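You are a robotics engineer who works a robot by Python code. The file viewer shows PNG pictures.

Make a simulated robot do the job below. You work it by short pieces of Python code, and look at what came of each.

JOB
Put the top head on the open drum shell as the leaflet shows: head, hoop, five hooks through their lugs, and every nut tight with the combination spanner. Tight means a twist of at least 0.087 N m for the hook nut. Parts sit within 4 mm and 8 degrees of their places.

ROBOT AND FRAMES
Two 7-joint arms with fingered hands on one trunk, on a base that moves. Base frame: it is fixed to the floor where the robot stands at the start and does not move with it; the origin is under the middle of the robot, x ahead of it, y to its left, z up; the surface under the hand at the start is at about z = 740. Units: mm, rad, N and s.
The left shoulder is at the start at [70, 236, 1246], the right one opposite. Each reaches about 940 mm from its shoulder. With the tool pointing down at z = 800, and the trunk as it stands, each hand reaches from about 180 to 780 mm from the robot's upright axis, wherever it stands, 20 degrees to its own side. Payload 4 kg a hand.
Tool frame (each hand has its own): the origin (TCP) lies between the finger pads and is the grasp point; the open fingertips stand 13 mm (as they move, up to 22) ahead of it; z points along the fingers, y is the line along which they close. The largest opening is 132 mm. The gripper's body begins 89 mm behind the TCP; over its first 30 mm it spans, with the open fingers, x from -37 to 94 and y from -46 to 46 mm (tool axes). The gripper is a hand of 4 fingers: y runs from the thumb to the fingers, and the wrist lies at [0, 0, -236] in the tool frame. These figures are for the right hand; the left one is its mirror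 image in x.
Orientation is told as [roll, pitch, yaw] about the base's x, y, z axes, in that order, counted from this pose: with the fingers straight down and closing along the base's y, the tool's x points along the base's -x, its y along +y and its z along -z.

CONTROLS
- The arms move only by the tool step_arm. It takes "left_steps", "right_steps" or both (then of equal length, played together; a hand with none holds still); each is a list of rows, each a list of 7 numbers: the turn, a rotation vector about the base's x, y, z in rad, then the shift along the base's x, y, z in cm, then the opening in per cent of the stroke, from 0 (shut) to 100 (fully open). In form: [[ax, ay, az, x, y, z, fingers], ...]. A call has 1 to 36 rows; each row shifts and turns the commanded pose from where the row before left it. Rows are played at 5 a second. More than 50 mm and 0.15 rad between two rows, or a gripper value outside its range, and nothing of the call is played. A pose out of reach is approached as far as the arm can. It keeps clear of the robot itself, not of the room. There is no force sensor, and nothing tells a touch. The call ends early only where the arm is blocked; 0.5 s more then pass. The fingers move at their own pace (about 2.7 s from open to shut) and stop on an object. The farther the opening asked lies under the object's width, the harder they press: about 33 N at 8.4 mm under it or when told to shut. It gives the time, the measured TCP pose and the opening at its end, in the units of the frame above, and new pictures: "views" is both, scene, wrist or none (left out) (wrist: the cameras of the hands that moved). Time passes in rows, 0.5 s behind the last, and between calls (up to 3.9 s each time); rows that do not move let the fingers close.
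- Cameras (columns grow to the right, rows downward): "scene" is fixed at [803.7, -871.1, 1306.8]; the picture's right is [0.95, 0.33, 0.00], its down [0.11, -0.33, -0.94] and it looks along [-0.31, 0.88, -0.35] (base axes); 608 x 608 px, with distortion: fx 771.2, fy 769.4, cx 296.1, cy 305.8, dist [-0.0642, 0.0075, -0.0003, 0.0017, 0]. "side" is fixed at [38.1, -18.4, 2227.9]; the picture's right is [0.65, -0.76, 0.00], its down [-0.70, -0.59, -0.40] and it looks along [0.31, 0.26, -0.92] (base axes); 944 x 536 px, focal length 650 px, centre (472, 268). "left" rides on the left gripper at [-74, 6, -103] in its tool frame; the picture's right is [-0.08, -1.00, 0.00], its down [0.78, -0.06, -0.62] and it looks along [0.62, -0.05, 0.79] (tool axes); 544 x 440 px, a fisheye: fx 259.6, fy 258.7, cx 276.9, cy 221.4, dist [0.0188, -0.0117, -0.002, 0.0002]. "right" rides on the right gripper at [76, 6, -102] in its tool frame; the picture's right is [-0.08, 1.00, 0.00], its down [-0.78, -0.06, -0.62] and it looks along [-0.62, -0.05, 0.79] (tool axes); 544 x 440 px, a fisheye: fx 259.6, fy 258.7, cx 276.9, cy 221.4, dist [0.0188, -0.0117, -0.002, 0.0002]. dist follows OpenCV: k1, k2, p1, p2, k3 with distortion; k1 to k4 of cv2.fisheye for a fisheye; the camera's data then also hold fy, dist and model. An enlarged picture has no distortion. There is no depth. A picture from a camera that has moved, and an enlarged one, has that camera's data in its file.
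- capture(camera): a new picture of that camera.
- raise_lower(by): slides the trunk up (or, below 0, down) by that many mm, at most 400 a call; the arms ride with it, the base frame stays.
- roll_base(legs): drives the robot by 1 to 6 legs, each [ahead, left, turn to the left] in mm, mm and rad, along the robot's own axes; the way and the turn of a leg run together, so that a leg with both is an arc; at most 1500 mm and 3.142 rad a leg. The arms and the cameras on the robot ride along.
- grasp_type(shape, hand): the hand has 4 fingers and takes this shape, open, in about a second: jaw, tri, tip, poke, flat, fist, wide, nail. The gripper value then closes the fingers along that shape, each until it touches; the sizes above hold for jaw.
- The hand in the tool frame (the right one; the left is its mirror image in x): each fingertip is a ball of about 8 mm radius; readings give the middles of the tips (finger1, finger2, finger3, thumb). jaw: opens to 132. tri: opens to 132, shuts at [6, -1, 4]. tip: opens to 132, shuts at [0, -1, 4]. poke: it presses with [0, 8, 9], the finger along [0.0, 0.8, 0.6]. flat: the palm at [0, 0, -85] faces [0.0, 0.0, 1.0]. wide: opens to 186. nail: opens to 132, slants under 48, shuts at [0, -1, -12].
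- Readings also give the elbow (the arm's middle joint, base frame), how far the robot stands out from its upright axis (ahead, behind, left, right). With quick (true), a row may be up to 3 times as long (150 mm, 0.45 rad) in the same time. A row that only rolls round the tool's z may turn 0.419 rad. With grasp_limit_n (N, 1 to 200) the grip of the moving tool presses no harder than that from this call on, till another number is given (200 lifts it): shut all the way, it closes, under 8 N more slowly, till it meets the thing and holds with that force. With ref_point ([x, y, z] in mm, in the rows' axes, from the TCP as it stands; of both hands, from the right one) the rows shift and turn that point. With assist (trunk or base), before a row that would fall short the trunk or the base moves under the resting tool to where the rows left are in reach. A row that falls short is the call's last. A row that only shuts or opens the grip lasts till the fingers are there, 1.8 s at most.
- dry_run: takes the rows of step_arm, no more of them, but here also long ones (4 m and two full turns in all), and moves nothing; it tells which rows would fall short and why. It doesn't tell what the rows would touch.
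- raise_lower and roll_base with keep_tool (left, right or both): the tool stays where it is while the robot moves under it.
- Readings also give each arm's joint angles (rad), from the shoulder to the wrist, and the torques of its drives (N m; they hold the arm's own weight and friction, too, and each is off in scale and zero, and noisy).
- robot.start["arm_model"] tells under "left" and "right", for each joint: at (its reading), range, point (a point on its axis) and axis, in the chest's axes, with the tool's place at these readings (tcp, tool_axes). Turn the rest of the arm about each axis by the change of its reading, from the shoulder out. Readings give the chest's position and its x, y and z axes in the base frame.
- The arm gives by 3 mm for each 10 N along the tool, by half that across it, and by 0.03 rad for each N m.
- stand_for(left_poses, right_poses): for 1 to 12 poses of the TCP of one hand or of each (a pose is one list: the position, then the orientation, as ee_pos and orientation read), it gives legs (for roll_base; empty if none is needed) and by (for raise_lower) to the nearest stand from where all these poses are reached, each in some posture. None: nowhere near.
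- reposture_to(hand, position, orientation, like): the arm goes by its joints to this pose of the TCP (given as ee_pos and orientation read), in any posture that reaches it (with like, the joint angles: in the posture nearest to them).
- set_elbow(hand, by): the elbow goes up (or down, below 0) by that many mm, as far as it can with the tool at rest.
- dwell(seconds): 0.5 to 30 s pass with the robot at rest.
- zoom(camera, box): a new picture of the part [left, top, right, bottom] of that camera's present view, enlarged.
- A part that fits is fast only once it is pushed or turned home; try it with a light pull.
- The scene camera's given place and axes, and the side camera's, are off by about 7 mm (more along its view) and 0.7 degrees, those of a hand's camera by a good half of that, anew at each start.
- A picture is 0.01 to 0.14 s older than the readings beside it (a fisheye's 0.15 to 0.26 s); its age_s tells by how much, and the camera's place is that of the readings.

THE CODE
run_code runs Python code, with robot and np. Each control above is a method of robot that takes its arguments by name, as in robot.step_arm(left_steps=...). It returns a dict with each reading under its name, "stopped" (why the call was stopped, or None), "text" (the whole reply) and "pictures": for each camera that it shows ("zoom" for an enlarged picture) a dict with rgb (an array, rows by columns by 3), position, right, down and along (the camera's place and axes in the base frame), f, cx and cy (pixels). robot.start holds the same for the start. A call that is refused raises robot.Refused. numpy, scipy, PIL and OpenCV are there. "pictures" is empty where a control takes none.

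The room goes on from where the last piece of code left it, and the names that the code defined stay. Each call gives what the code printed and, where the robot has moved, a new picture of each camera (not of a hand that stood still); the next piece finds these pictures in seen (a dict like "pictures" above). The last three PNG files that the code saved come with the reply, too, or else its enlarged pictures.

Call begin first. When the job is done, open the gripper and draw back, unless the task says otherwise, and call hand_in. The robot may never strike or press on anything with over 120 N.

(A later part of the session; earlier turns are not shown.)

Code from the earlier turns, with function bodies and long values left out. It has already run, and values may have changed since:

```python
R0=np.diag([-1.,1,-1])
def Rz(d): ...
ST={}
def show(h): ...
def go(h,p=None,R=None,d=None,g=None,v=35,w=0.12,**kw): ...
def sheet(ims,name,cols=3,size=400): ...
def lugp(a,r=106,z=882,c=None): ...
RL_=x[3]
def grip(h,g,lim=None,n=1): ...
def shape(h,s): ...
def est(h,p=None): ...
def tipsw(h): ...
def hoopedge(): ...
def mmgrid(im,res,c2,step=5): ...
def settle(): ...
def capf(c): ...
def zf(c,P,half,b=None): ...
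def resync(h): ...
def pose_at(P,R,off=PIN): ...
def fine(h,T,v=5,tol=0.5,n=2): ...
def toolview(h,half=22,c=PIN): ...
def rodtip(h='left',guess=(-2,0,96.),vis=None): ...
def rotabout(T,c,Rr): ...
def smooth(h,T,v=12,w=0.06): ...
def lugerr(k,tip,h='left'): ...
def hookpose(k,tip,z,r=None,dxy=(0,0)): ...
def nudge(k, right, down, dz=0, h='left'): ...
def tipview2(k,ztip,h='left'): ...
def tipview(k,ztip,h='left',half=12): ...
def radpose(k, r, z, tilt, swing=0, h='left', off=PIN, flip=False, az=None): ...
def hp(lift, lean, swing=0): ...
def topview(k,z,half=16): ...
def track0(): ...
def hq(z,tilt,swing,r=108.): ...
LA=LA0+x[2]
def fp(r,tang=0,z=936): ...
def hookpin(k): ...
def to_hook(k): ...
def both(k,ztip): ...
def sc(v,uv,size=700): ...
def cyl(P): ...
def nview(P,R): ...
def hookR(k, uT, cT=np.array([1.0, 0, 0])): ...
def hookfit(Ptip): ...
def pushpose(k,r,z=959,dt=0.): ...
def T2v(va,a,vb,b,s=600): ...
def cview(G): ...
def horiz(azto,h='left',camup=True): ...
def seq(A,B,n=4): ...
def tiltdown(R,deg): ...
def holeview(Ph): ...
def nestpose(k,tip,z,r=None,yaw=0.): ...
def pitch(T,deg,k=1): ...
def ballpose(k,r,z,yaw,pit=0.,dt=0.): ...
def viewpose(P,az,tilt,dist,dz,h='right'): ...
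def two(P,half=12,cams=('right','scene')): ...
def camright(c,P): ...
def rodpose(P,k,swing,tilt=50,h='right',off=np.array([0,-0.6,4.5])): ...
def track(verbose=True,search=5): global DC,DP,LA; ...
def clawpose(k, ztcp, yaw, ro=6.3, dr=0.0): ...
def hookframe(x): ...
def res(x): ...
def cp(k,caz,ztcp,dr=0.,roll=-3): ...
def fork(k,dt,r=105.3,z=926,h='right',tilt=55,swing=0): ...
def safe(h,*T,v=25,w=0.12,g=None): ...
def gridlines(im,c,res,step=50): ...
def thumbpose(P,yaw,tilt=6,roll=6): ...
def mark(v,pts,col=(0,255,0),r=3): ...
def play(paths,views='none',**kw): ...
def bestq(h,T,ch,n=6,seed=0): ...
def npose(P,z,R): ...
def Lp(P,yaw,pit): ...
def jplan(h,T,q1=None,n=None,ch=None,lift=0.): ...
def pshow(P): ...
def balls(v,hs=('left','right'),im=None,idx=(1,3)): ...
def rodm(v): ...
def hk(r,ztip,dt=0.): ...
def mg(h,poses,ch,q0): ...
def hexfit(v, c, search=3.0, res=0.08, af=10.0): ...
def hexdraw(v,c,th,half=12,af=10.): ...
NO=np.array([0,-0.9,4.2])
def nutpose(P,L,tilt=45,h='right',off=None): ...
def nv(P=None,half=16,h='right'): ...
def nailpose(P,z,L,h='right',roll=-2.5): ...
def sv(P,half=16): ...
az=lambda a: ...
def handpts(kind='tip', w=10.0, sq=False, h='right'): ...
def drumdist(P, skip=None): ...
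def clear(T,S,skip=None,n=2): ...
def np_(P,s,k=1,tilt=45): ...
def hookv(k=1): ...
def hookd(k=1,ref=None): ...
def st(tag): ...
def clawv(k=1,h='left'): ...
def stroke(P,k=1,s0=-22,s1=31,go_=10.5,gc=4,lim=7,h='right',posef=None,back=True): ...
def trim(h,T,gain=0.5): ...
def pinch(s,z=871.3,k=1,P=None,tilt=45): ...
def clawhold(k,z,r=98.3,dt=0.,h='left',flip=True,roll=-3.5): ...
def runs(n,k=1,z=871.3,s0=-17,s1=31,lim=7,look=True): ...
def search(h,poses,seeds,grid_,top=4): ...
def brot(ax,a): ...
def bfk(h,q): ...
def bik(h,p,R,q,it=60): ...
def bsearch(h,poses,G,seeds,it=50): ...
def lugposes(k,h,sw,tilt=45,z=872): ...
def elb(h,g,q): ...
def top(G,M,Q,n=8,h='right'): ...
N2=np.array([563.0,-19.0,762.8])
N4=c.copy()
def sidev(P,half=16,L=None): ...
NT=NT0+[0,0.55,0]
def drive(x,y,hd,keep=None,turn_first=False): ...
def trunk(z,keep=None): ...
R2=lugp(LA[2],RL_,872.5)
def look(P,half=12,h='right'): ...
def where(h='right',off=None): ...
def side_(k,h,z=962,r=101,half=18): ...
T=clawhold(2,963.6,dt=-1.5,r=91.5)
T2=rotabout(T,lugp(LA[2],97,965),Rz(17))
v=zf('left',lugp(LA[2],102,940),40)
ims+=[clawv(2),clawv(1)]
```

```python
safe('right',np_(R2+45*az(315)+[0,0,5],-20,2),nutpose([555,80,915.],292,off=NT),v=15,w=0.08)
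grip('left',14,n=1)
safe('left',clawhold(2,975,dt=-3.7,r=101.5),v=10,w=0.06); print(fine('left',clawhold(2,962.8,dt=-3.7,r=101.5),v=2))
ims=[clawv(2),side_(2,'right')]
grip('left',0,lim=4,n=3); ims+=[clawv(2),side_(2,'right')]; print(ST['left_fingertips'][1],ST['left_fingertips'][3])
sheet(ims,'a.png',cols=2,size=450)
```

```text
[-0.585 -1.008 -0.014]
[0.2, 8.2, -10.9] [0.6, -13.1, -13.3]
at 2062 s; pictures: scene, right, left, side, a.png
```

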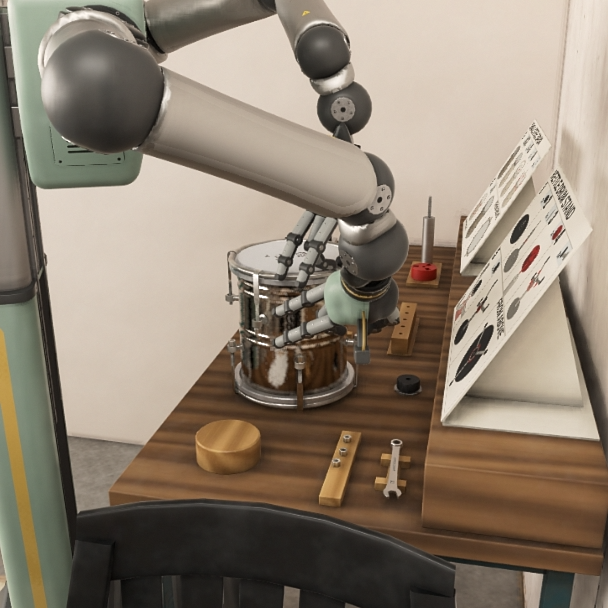

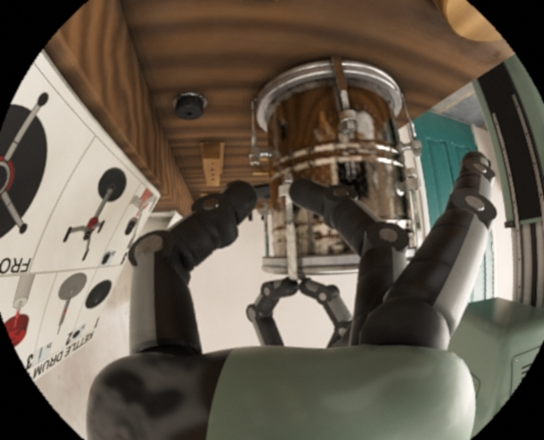

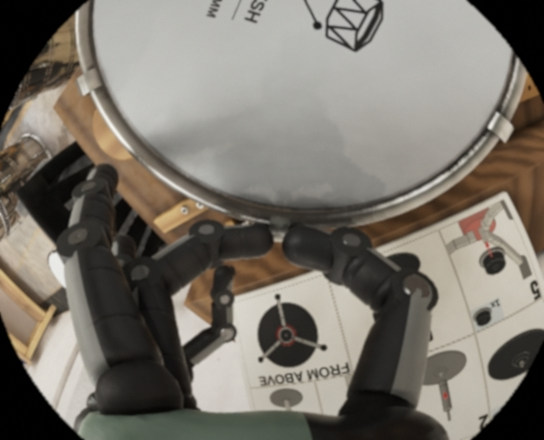

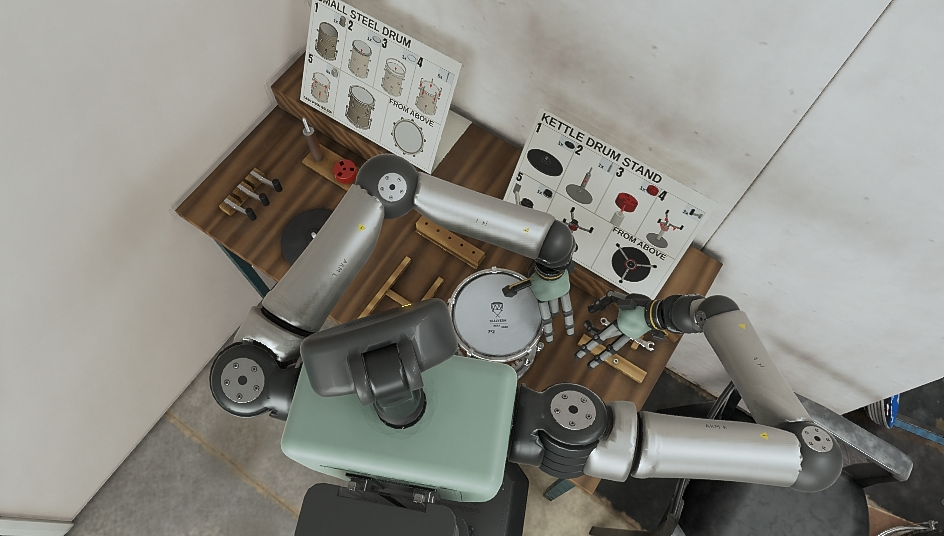

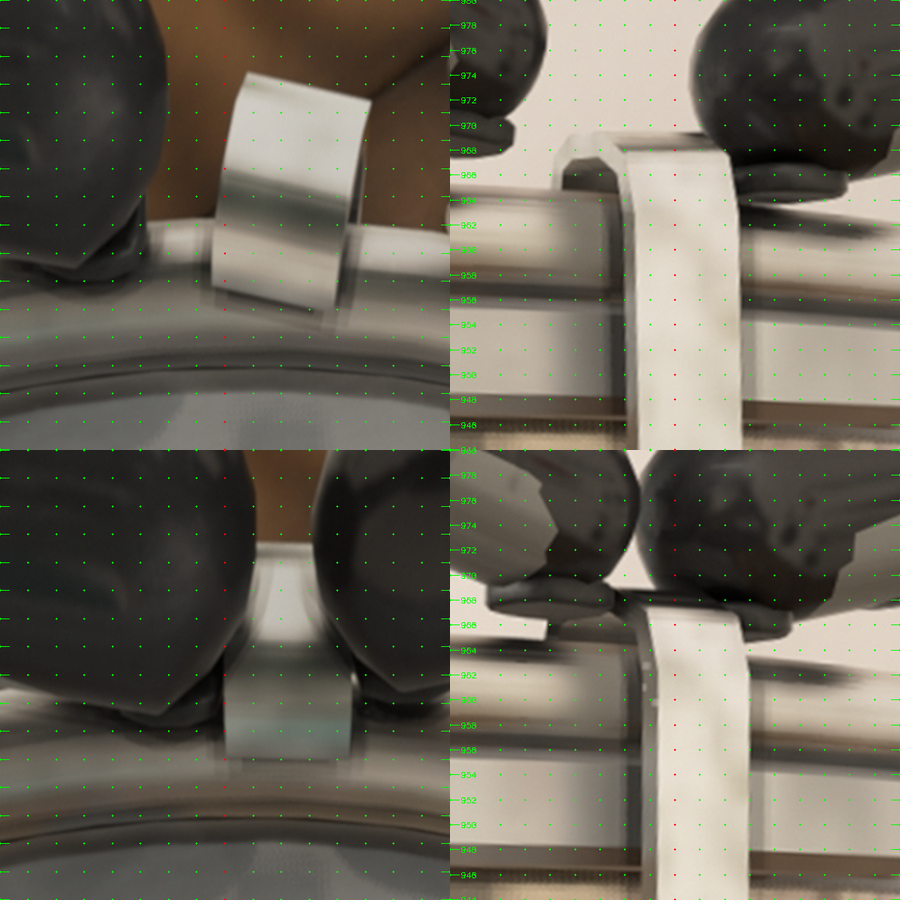

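```python
ims=[]
go('left',*clawhold(2,962.8,dt=0.6,r=99.5),v=0.8); go('left',*clawhold(2,961.6,dt=0.6,r=98.6),v=0.5); ims+=[clawv(2),side_(2,'right')]; print(ST['left_fingertips'][1],ST['left_fingertips'][3])
grip('left',12,n=3); go('left',d=[0,0,14],v=4); ims+=[clawv(2),side_(2,'right')]
sheet(ims,'a.png',cols=2,size=450)
```

```text
[0.2, 8.2, -10.9] [-0.3, -12.1, -12.9]
at 2068 s; pictures: scene, left, side, a.png
```

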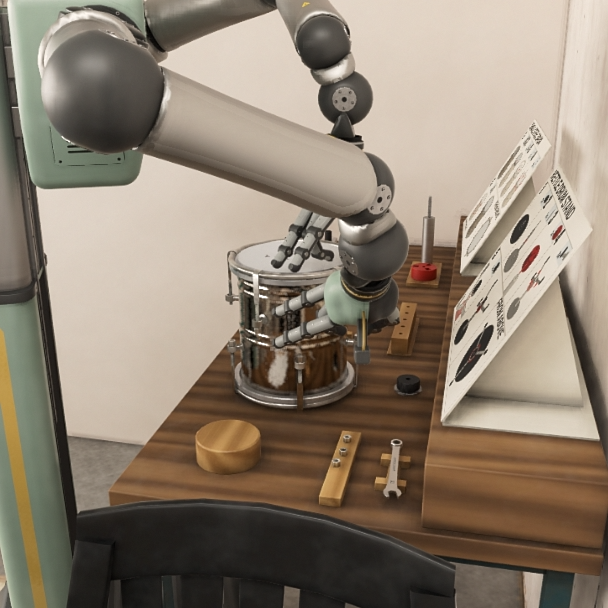

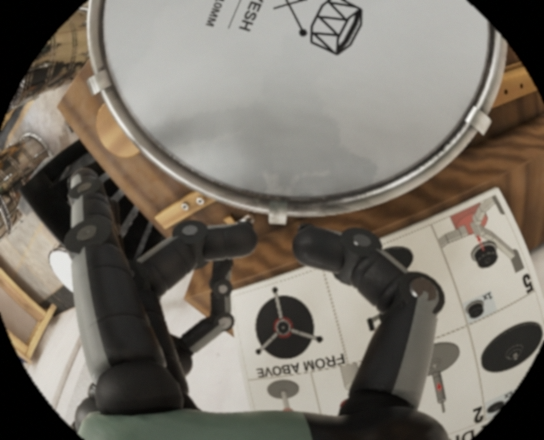

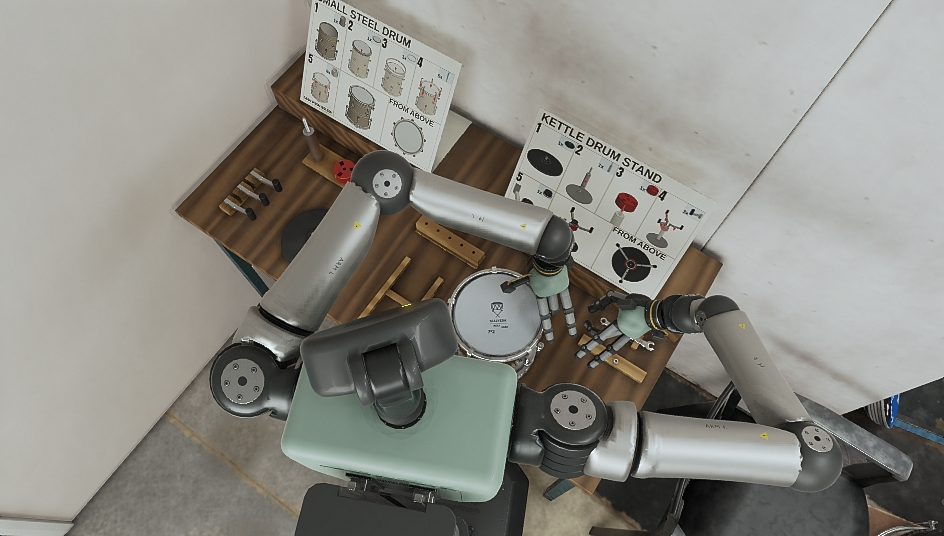

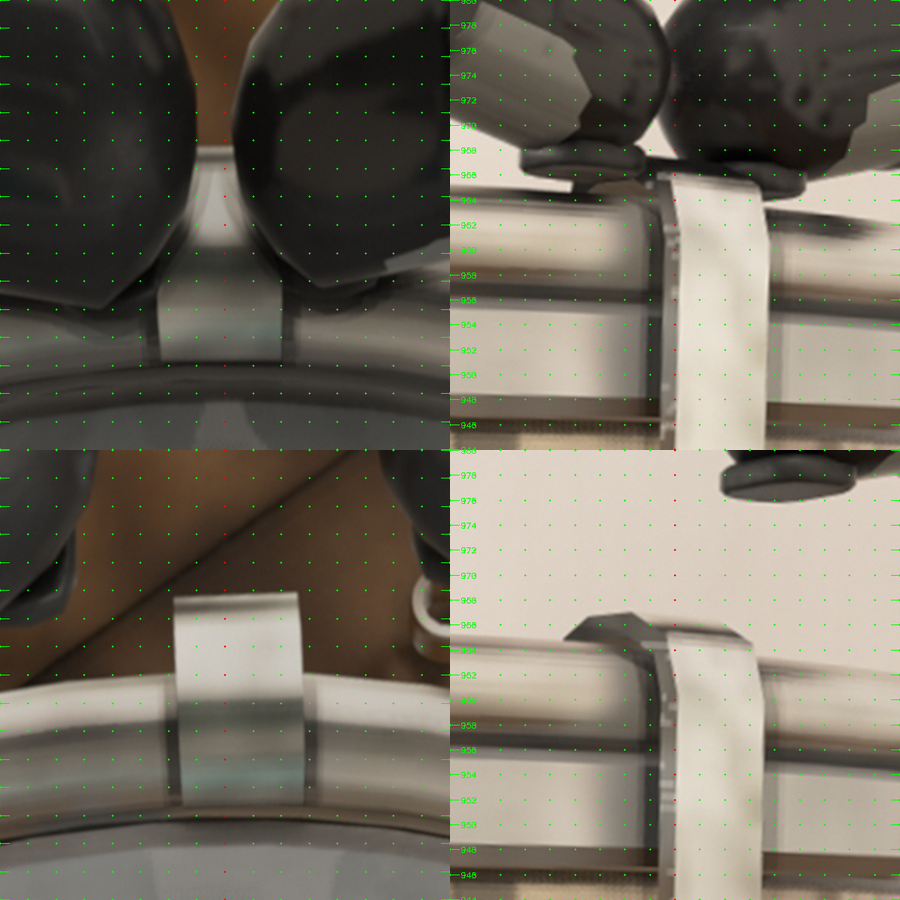

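```python
go('left',d=[0,0,70],v=15)
safe('right',np_(R2+50*az(320)+[0,0,-14],-12,2),v=15,w=0.08)
ims=[look(R2+[0,0,4],14),look(lugp(LA[1],RL_,876),14,'left') if 0 else zf('scene',lugp(LA[1],RL_,876),18)]
sheet(ims,'a.png',cols=2,size=500)
```

```text
at 2072 s; pictures: scene, right, left, side, a.png
```

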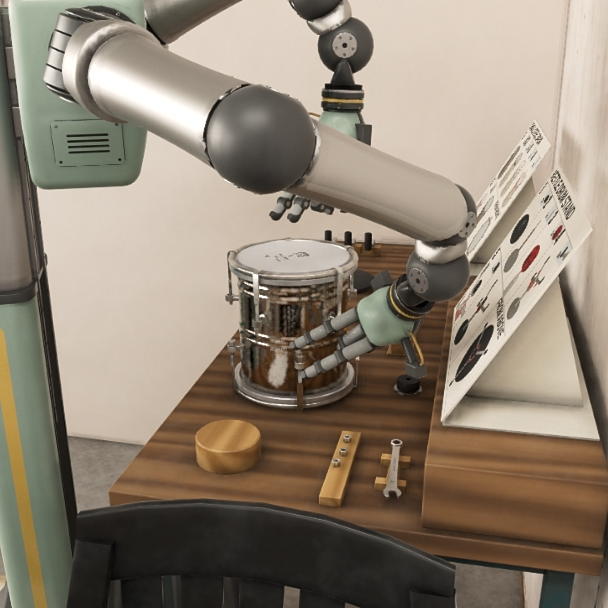

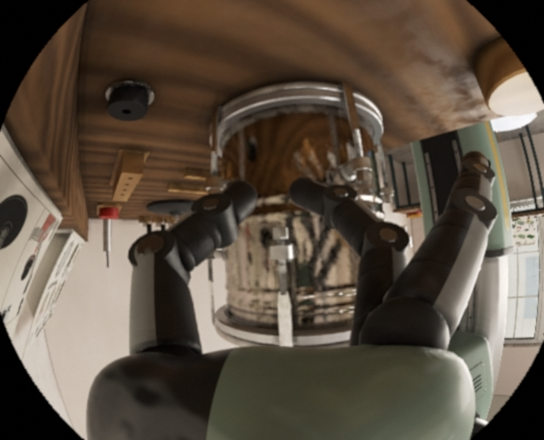

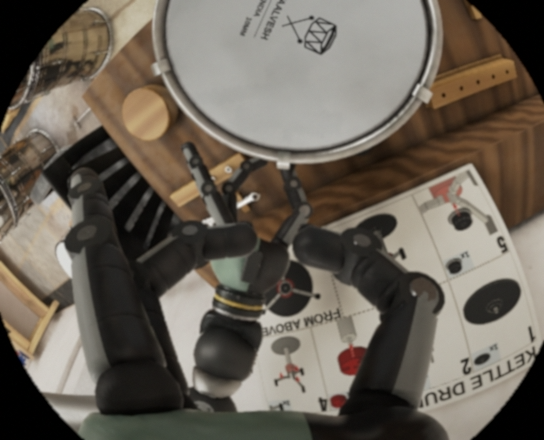

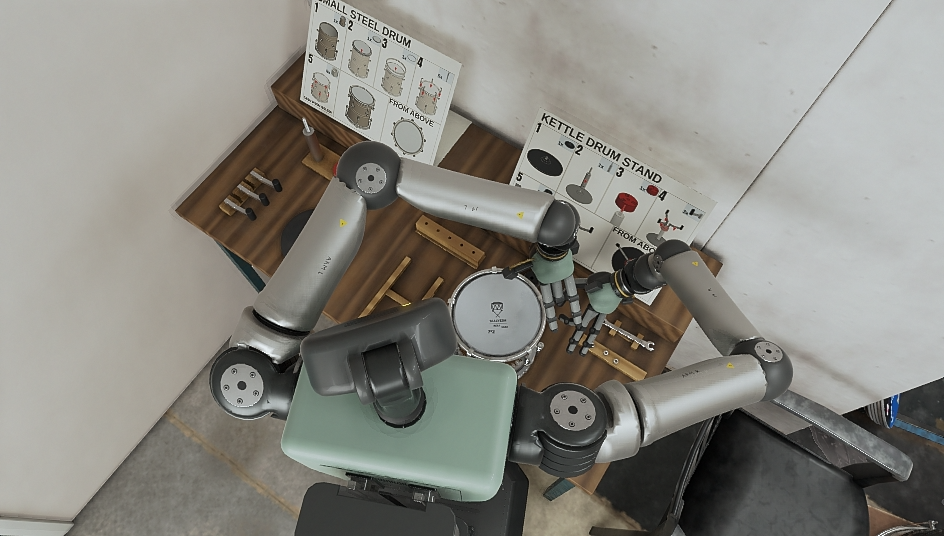

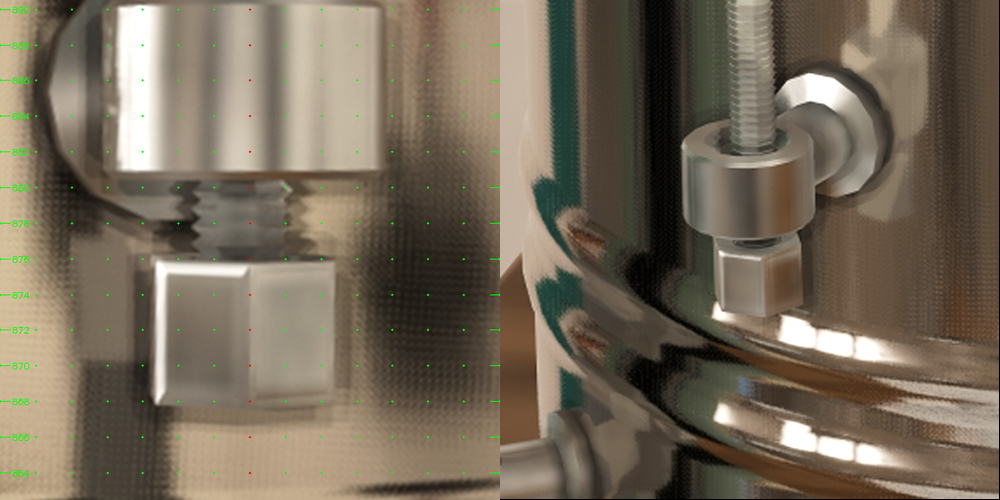

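```python
safe('right',np_(R2+50*az(310)+[0,0,5],-25,2),nutpose([545,70,900.],285,off=NT),nutpose([520,40,900.],262,off=NT),v=18,w=0.1)
safe('left',(np.array([450,380,1100.]),Rz(125)@R0),(np.array([400,537,1110.]),Rz(108)@R0),v=30)
drive(-10,150,15,'right',turn_first=True); drive(-88,159,0,'right',turn_first=True); trunk(1229,'right'); show('right'); show('left')
track()
```

```text
base None [-11.5, 149.3, 0.258] [-7.4, 152.2, 1270.1] {}
base None [-87.6, 164.1, 0.003] [-82.6, 162.4, 1271.7] {}
trunk None [-82.1, 161.3, 1231.7]
right pos [518.1  37.4 896.9] ori [  0.458 -45.092  81.303] w 16.8 err [-0.787 -0.933  0.521] [0. 0. 0.] q [ 1.382  0.852 -1.604  1.538 -0.791  0.407 -0.654]
left pos [ 400.6  333.9 1070. ] ori [ 0.    -0.344 77.865] w 16.1 err [ 0.068 -0.542  0.005] [0. 0. 0.] q [ 2.421  0.524 -2.229  1.977 -1.133  0.583 -0.442]
drum [416.222 228.953   0.529] change [ 0.016 -0.007 -0.023] res 0.01 [0.63, 0.87, 0.94]
at 2092 s; pictures: scene, right, left, side, 4529_zoom.png
```

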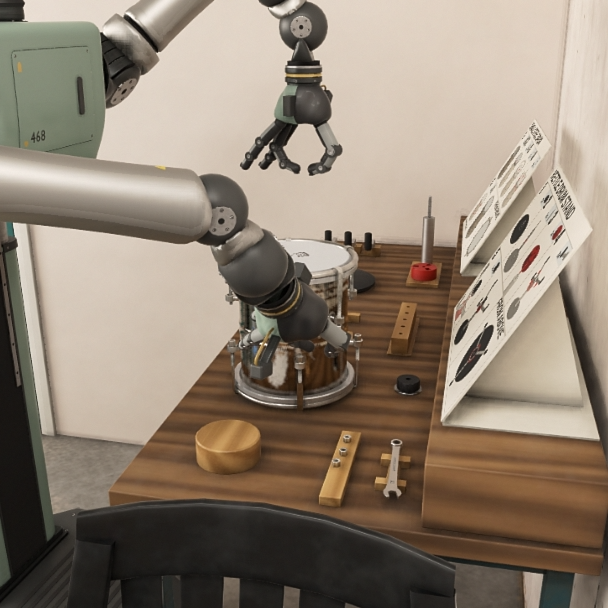

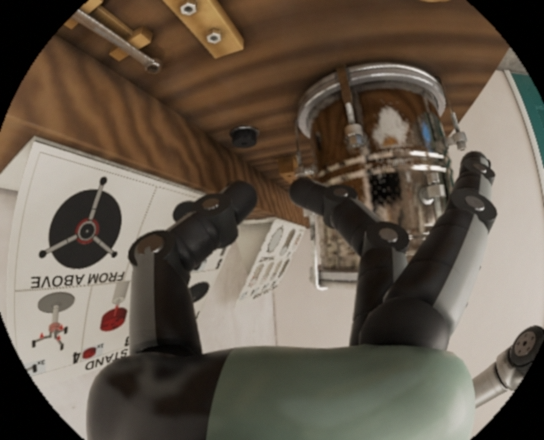

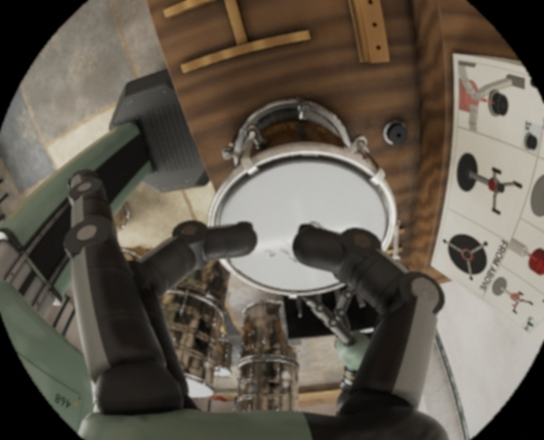

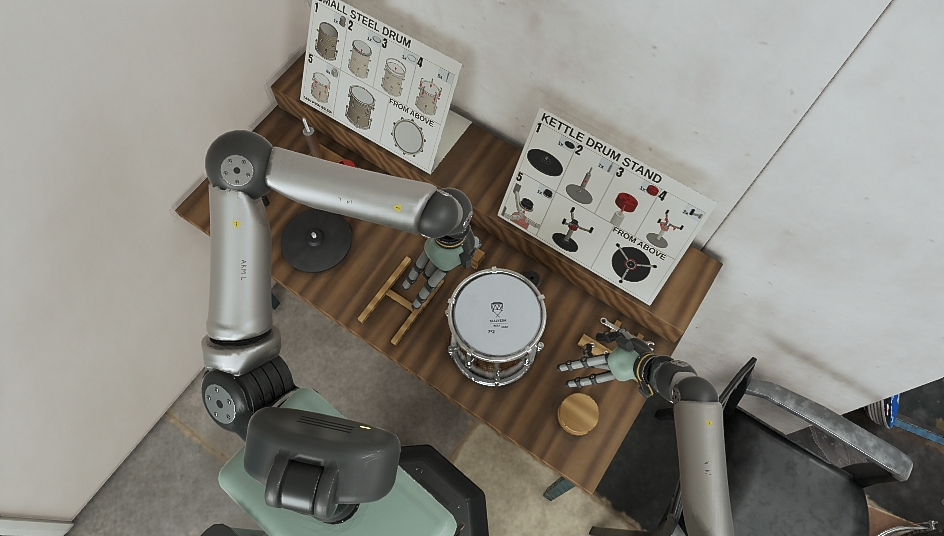

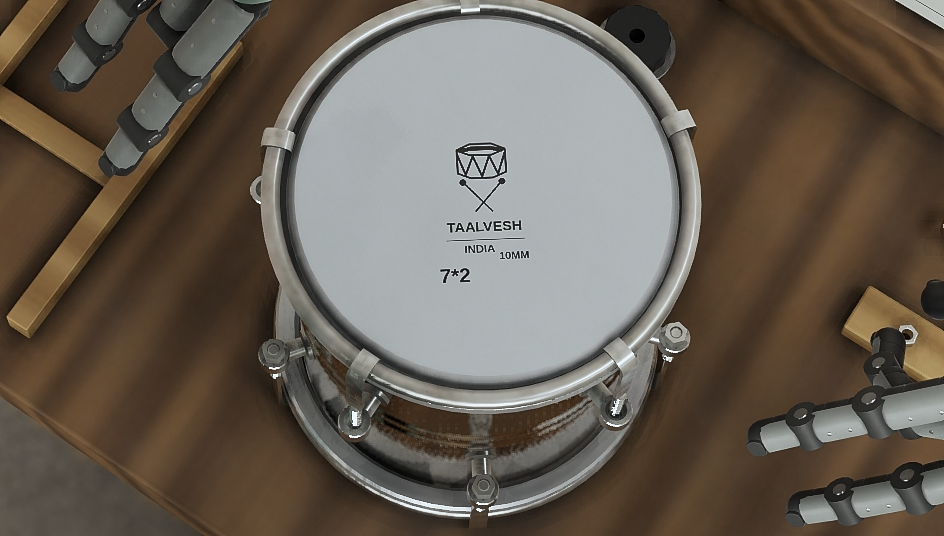

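```python
safe('right',nailpose(N2,880,240),v=20)
shape('right','nail'); grip('right',10,lim=5,n=2)
safe('right',nailpose(N2,785,240),v=18); print(fine('right',nailpose(N2,785,240)))
v=zf('right',N2,18); c,th,s=hexfit(v,N2); print(c,th,s); N2=c.copy()
ims=[hexdraw(v,c,th)]
L=th+210; Pk=N2-0.5*az(L)
print(fine('right',nailpose(Pk,760,L),v=6)); T=tipsw('right'); print([round(float(np.hypot(p[0]-409,p[1]+24)),1) for p in T])
ims+=[toolview('right',20,(0,0,3)),sv(N2,20)]
sheet(ims,'a.png')
```

```text
[-0.379 -0.854  0.03 ]
[562.96 -19.36 762.8 ] 30.0 5.348261370964385
[1.474 0.062 0.16 ]
[66.8, 142.5, 110.7, 170.1]
at 2108 s; pictures: scene, right, side, a.png
```

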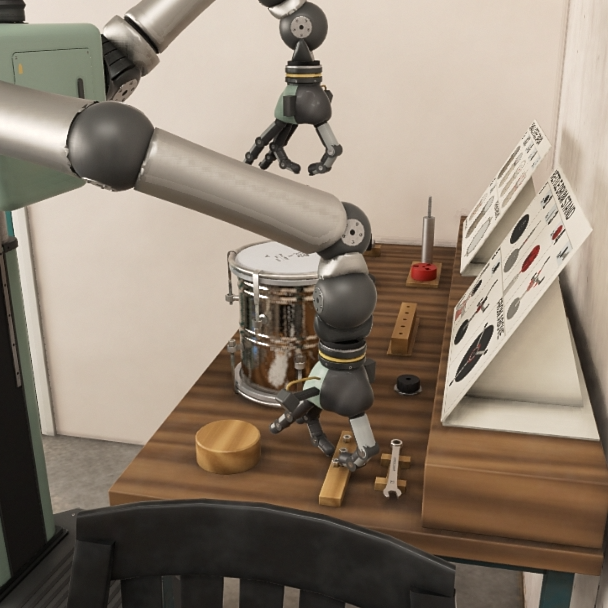

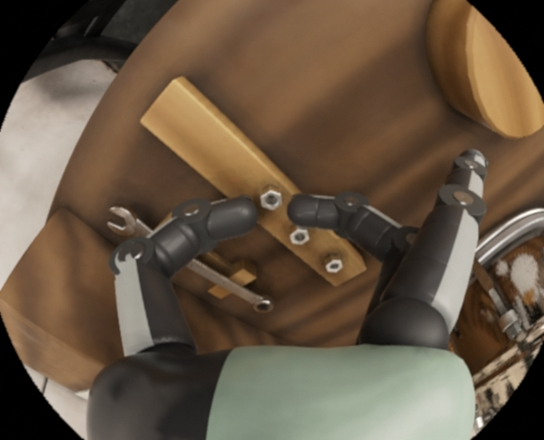

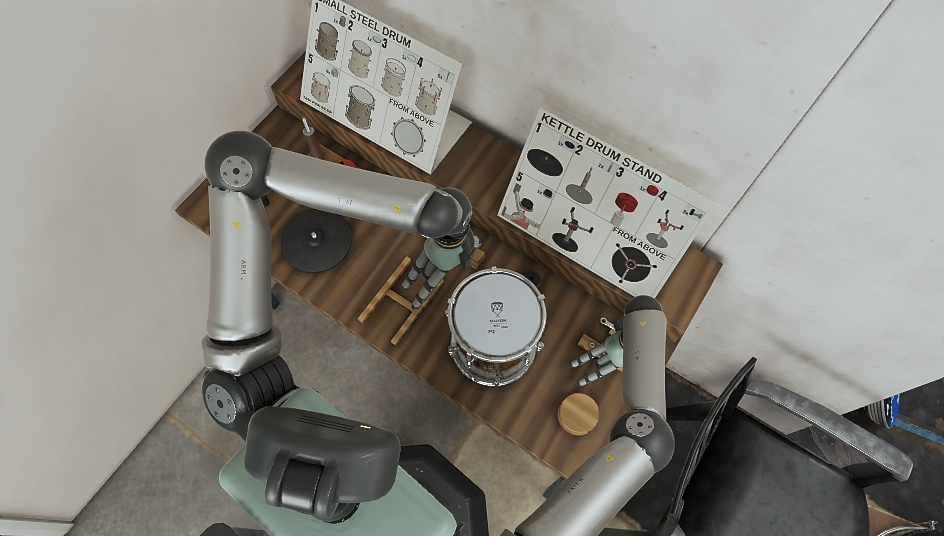

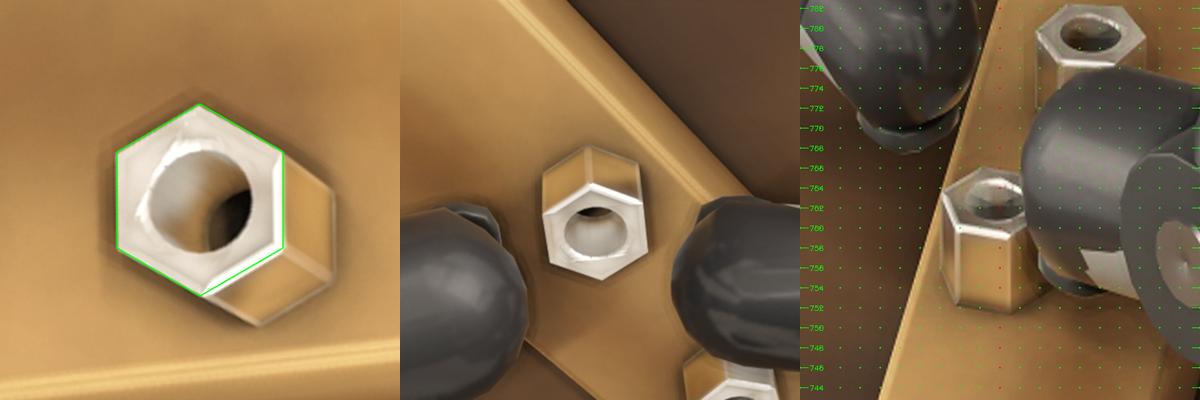

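```python
go('right',*nailpose(Pk,752.8,L),v=2); settle(); print(est('right')[0].round(1))
ims=[toolview('right',20,(0,0,3))]
grip('right',0,lim=5,n=3); settle(); ims+=[toolview('right',20,(0,0,0))]
go('right',d=[0,0,10],v=2); go('right',d=[0,0,30],v=7); settle(); print(ST['right_fingertips'],ST['right_grip_width'])
ims+=[toolview('right',16,(0,0,-4))]
if ST['right_grip_width']>3:
    safe('right',nailpose(N4,795,256),v=12,w=0.06); print(fine('right',nailpose(N4,785,256),v=4))
    v=zf('right',N4,18); c,th,s=hexfit(v,N4); print(c,th,s); N4=c.copy()
    ims+=[hexdraw(v,c,th)]
    print(fine('right',nailpose(N4-1.5*az(76),768,256),v=3)); print(est('right')[0])
    ims+=[toolview('right',16,(0,0,0)),sv(N4,14)]
sheet(ims,'a.png',size=500)
```

```text
[562.4 -20.1 752.5]
[[23.4, 90.8, -3.2], [0.3, 8.6, -12.2], [-22.8, 86.3, 1.5], [0.3, -12.8, -12.2]] 5.9
[-0.955 -0.215  0.602]
[559.78  46.76 762.8 ] 58.0 4.926501923080125
[ 0.401 -1.541  0.158]
[558.528  44.085 768.158]
at 2125 s; pictures: scene, right, side, a.png
```

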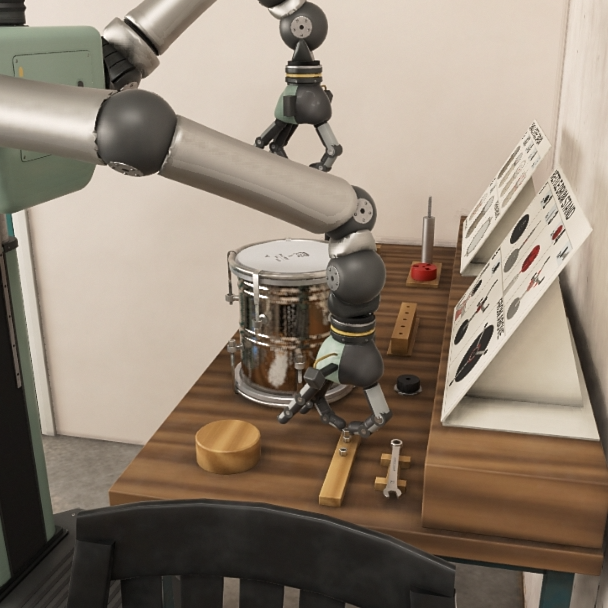

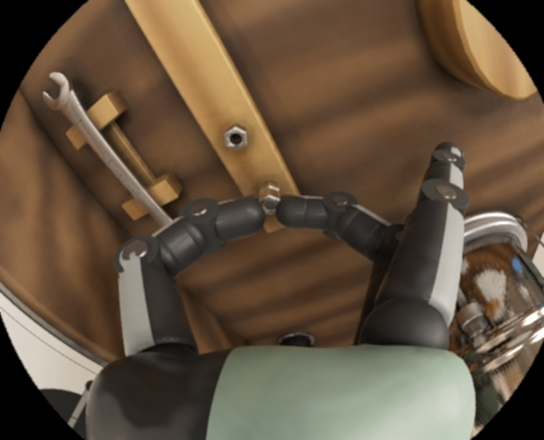

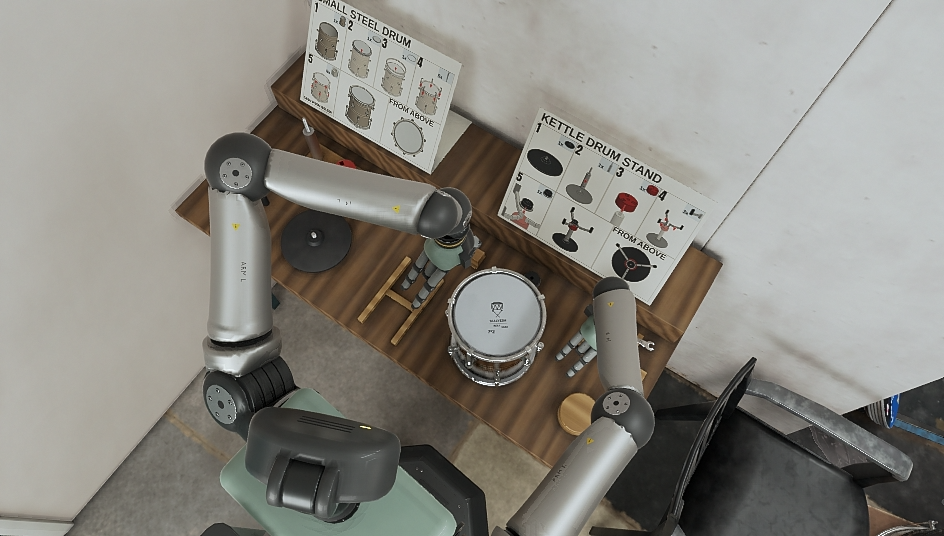

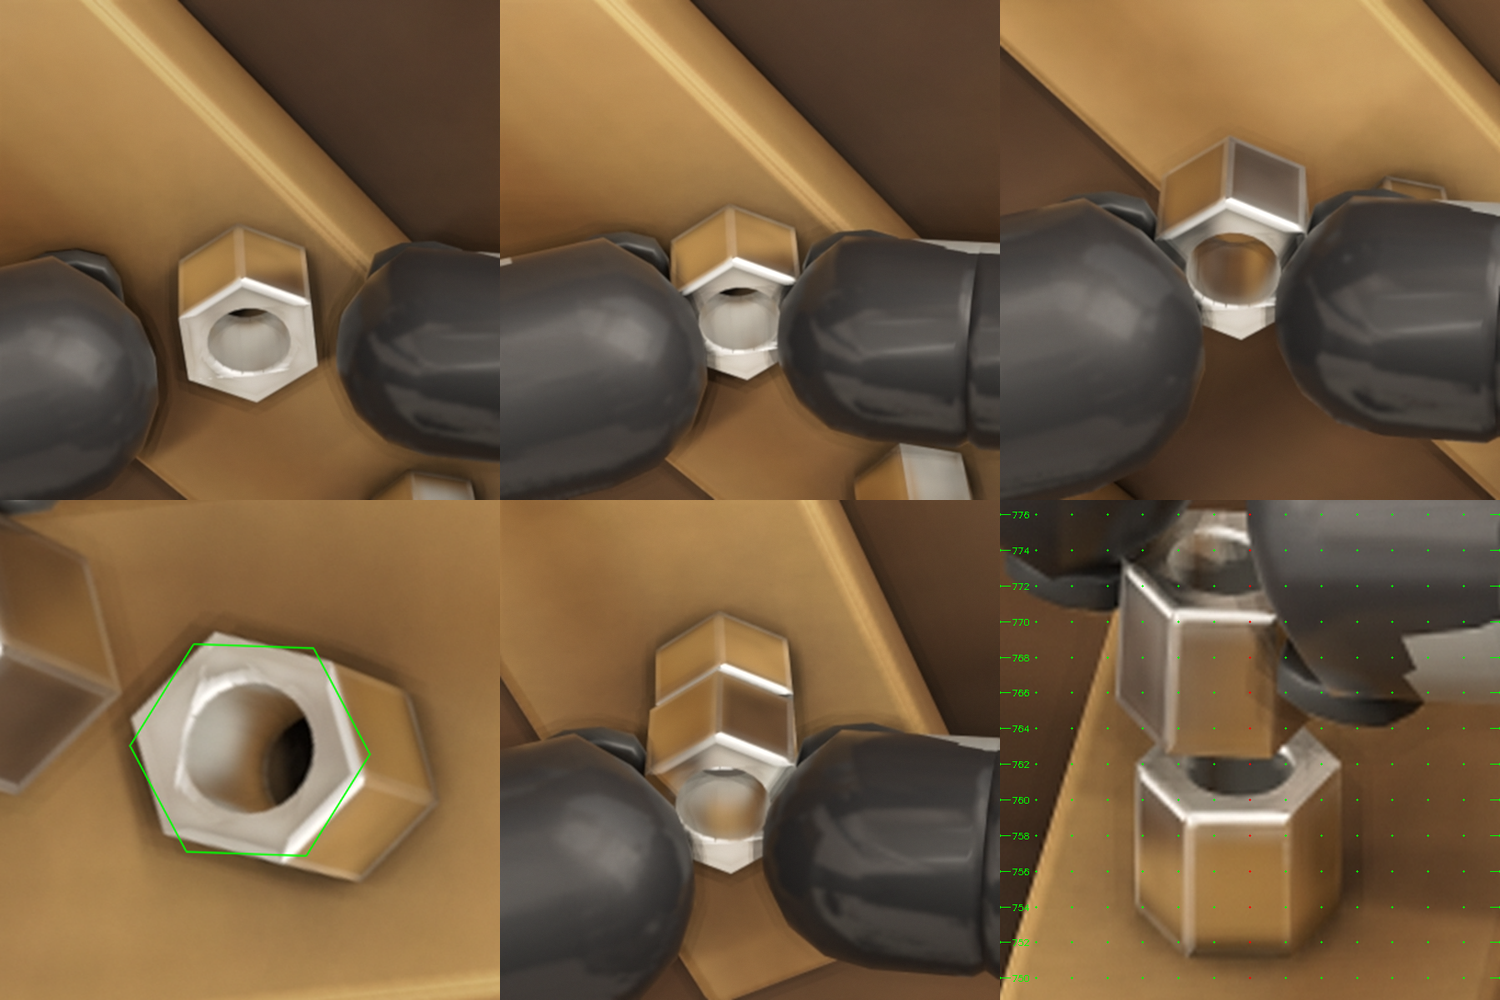

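```python
go('right',d=2.0*az(76)+[0,0,-3.0],v=0.9); settle(); print(est('right')[0])
sheet([toolview('right',16,(0,0,0)),sv(N4,14)],'a.png',cols=2,size=600)
```

```text
[558.928  45.635 765.658]
at 2126 s; pictures: scene, side, a.png
```

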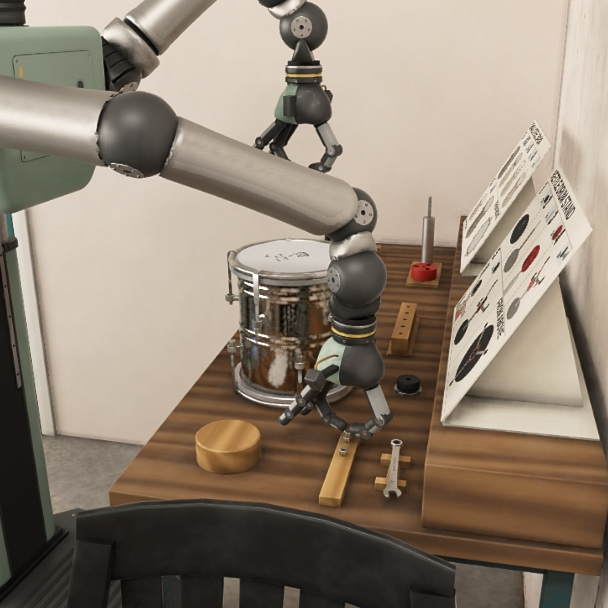

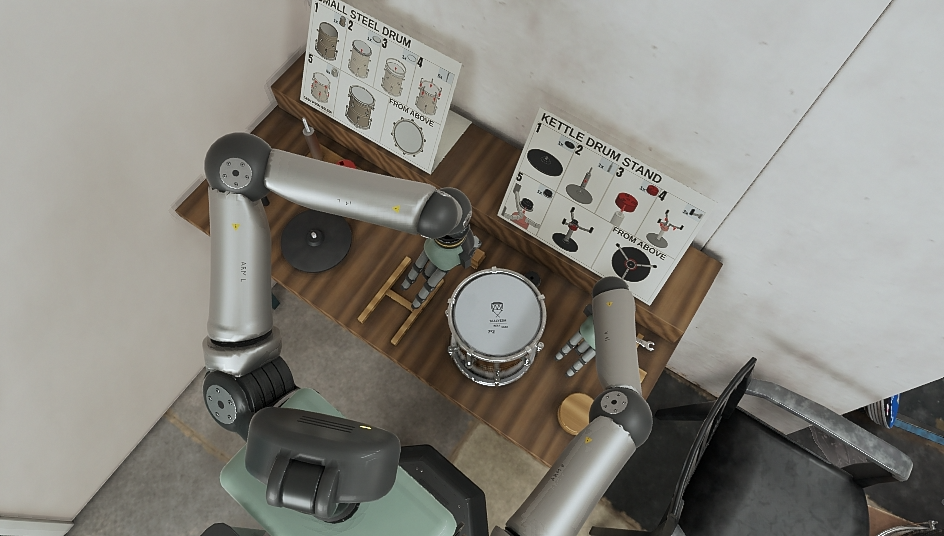

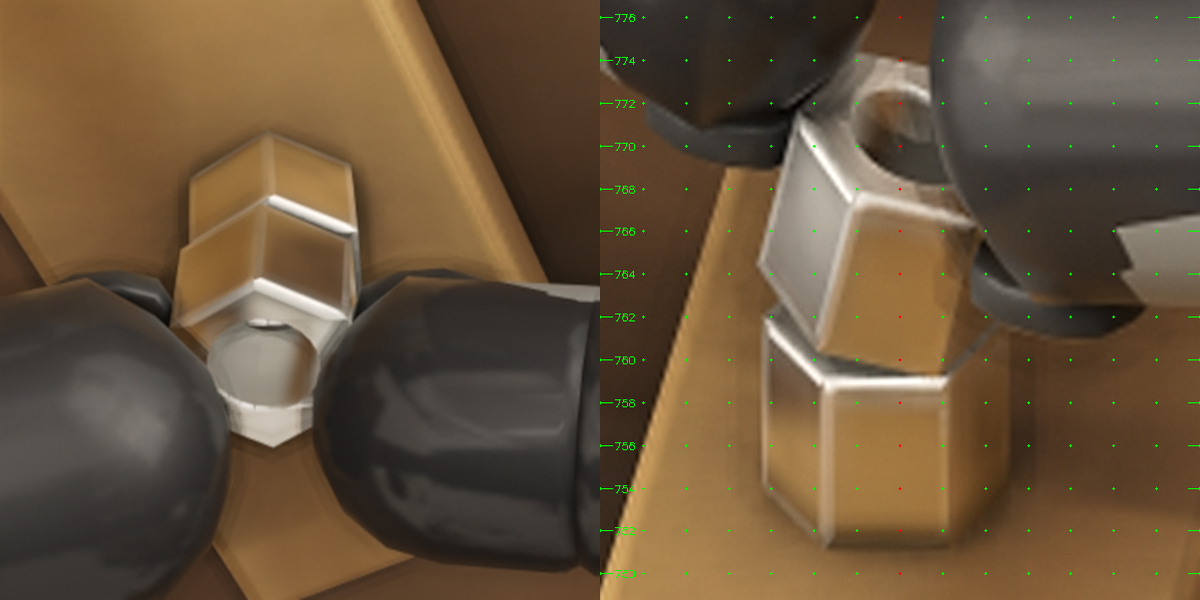

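```python
grip('right',10,n=3); settle(); ims=[toolview('right',16,(0,0,0)),sv(N4,14)]
go('right',d=[0,0,8],v=2); go('right',d=[0,0,20],v=6); 
v=zf('right',N4+[0,0,8],18); c,th,s=hexfit(v,N4+[0,0,8]); print(c,th,s)
ims+=[hexdraw(v,c,th),sv(N4,14)]
sheet(ims,'a.png',cols=2,size=450)
```

```text
[561.18  45.6  770.8 ] 46.0 4.633637421616062
at 2131 s; pictures: scene, right, side, a.png
```

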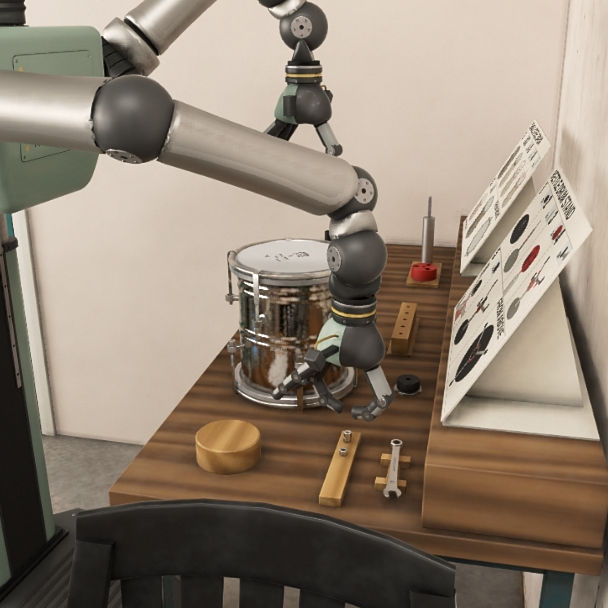

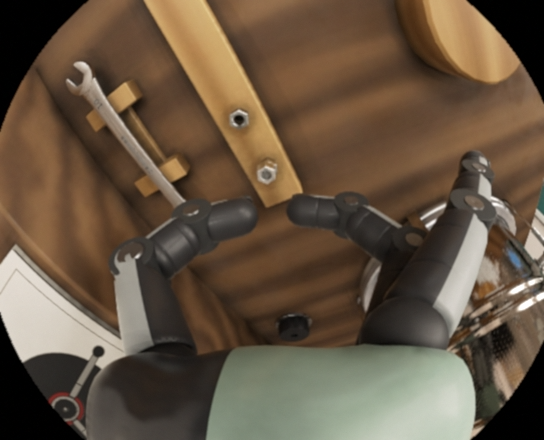

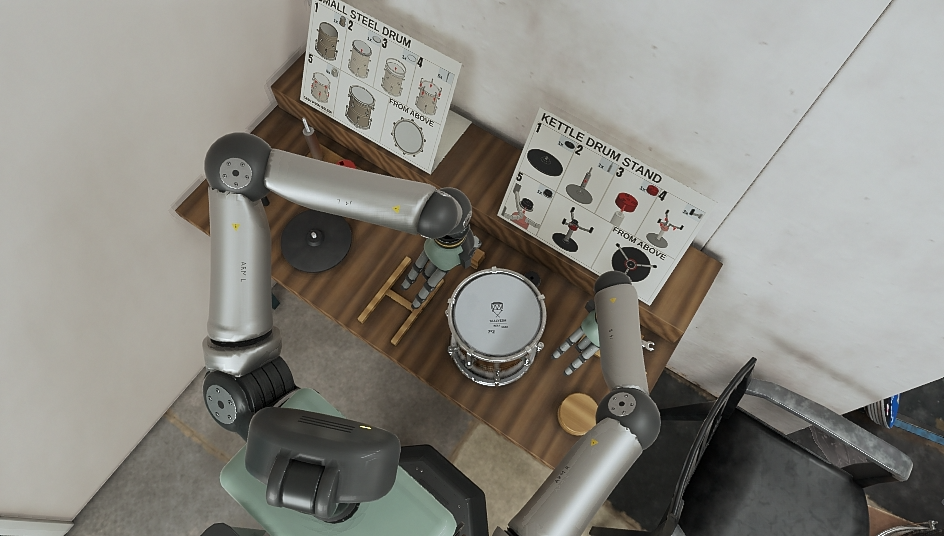

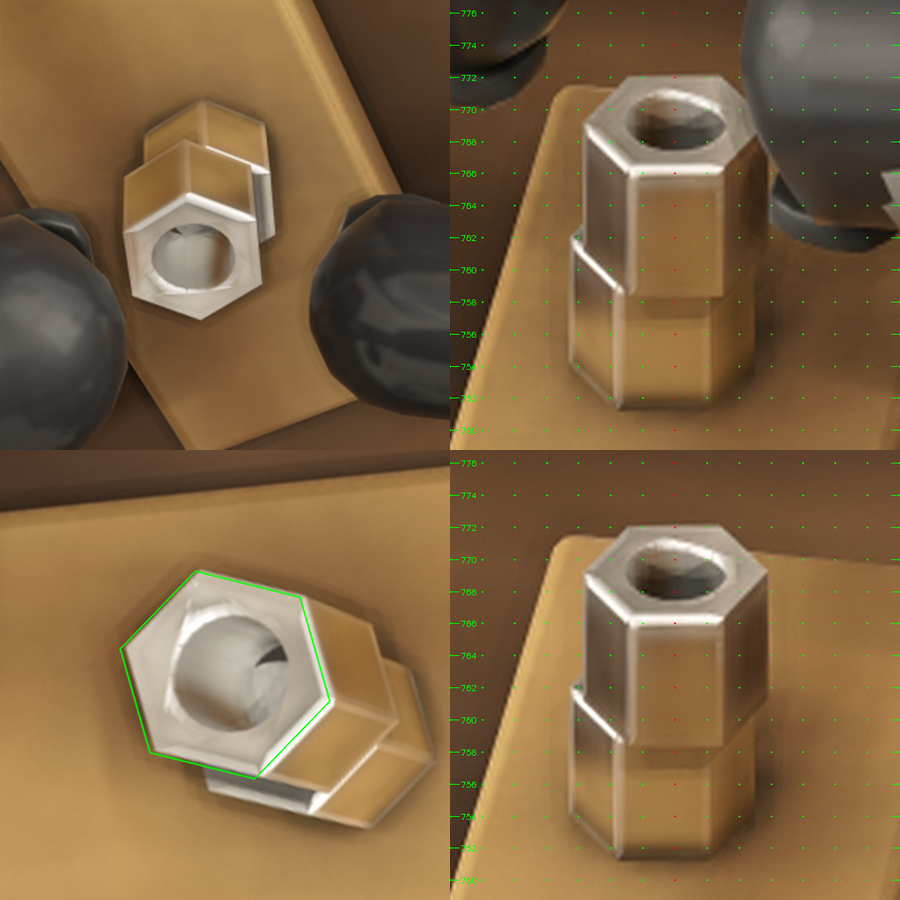

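```python
NS=np.array([560.7,45.3,762.8])
safe('right',nailpose(N4-[20,0,0],860,256),v=15)
shape('right','tip'); grip('right',12,lim=3,n=2)
safe('right',nutpose(NS+[0,0,60],257),v=15,w=0.1)
safe('right',nutpose(NS+[0,0,22],257),v=10)
print(fine('right',nutpose(NS+[0,0,14]+0.7*az(347),257),v=4))
ims=[nv(NS+[0,0,8],14),sidev(NS+[0,0,8],20,257)[1]]
sheet(ims,'a.png',cols=2,size=600); print(where(off=NO).round(1))
```

```text
[ 0.301 -0.325  1.015]
[561.7  44.8 777.8]
at 2144 s; pictures: scene, right, side, a.png
```

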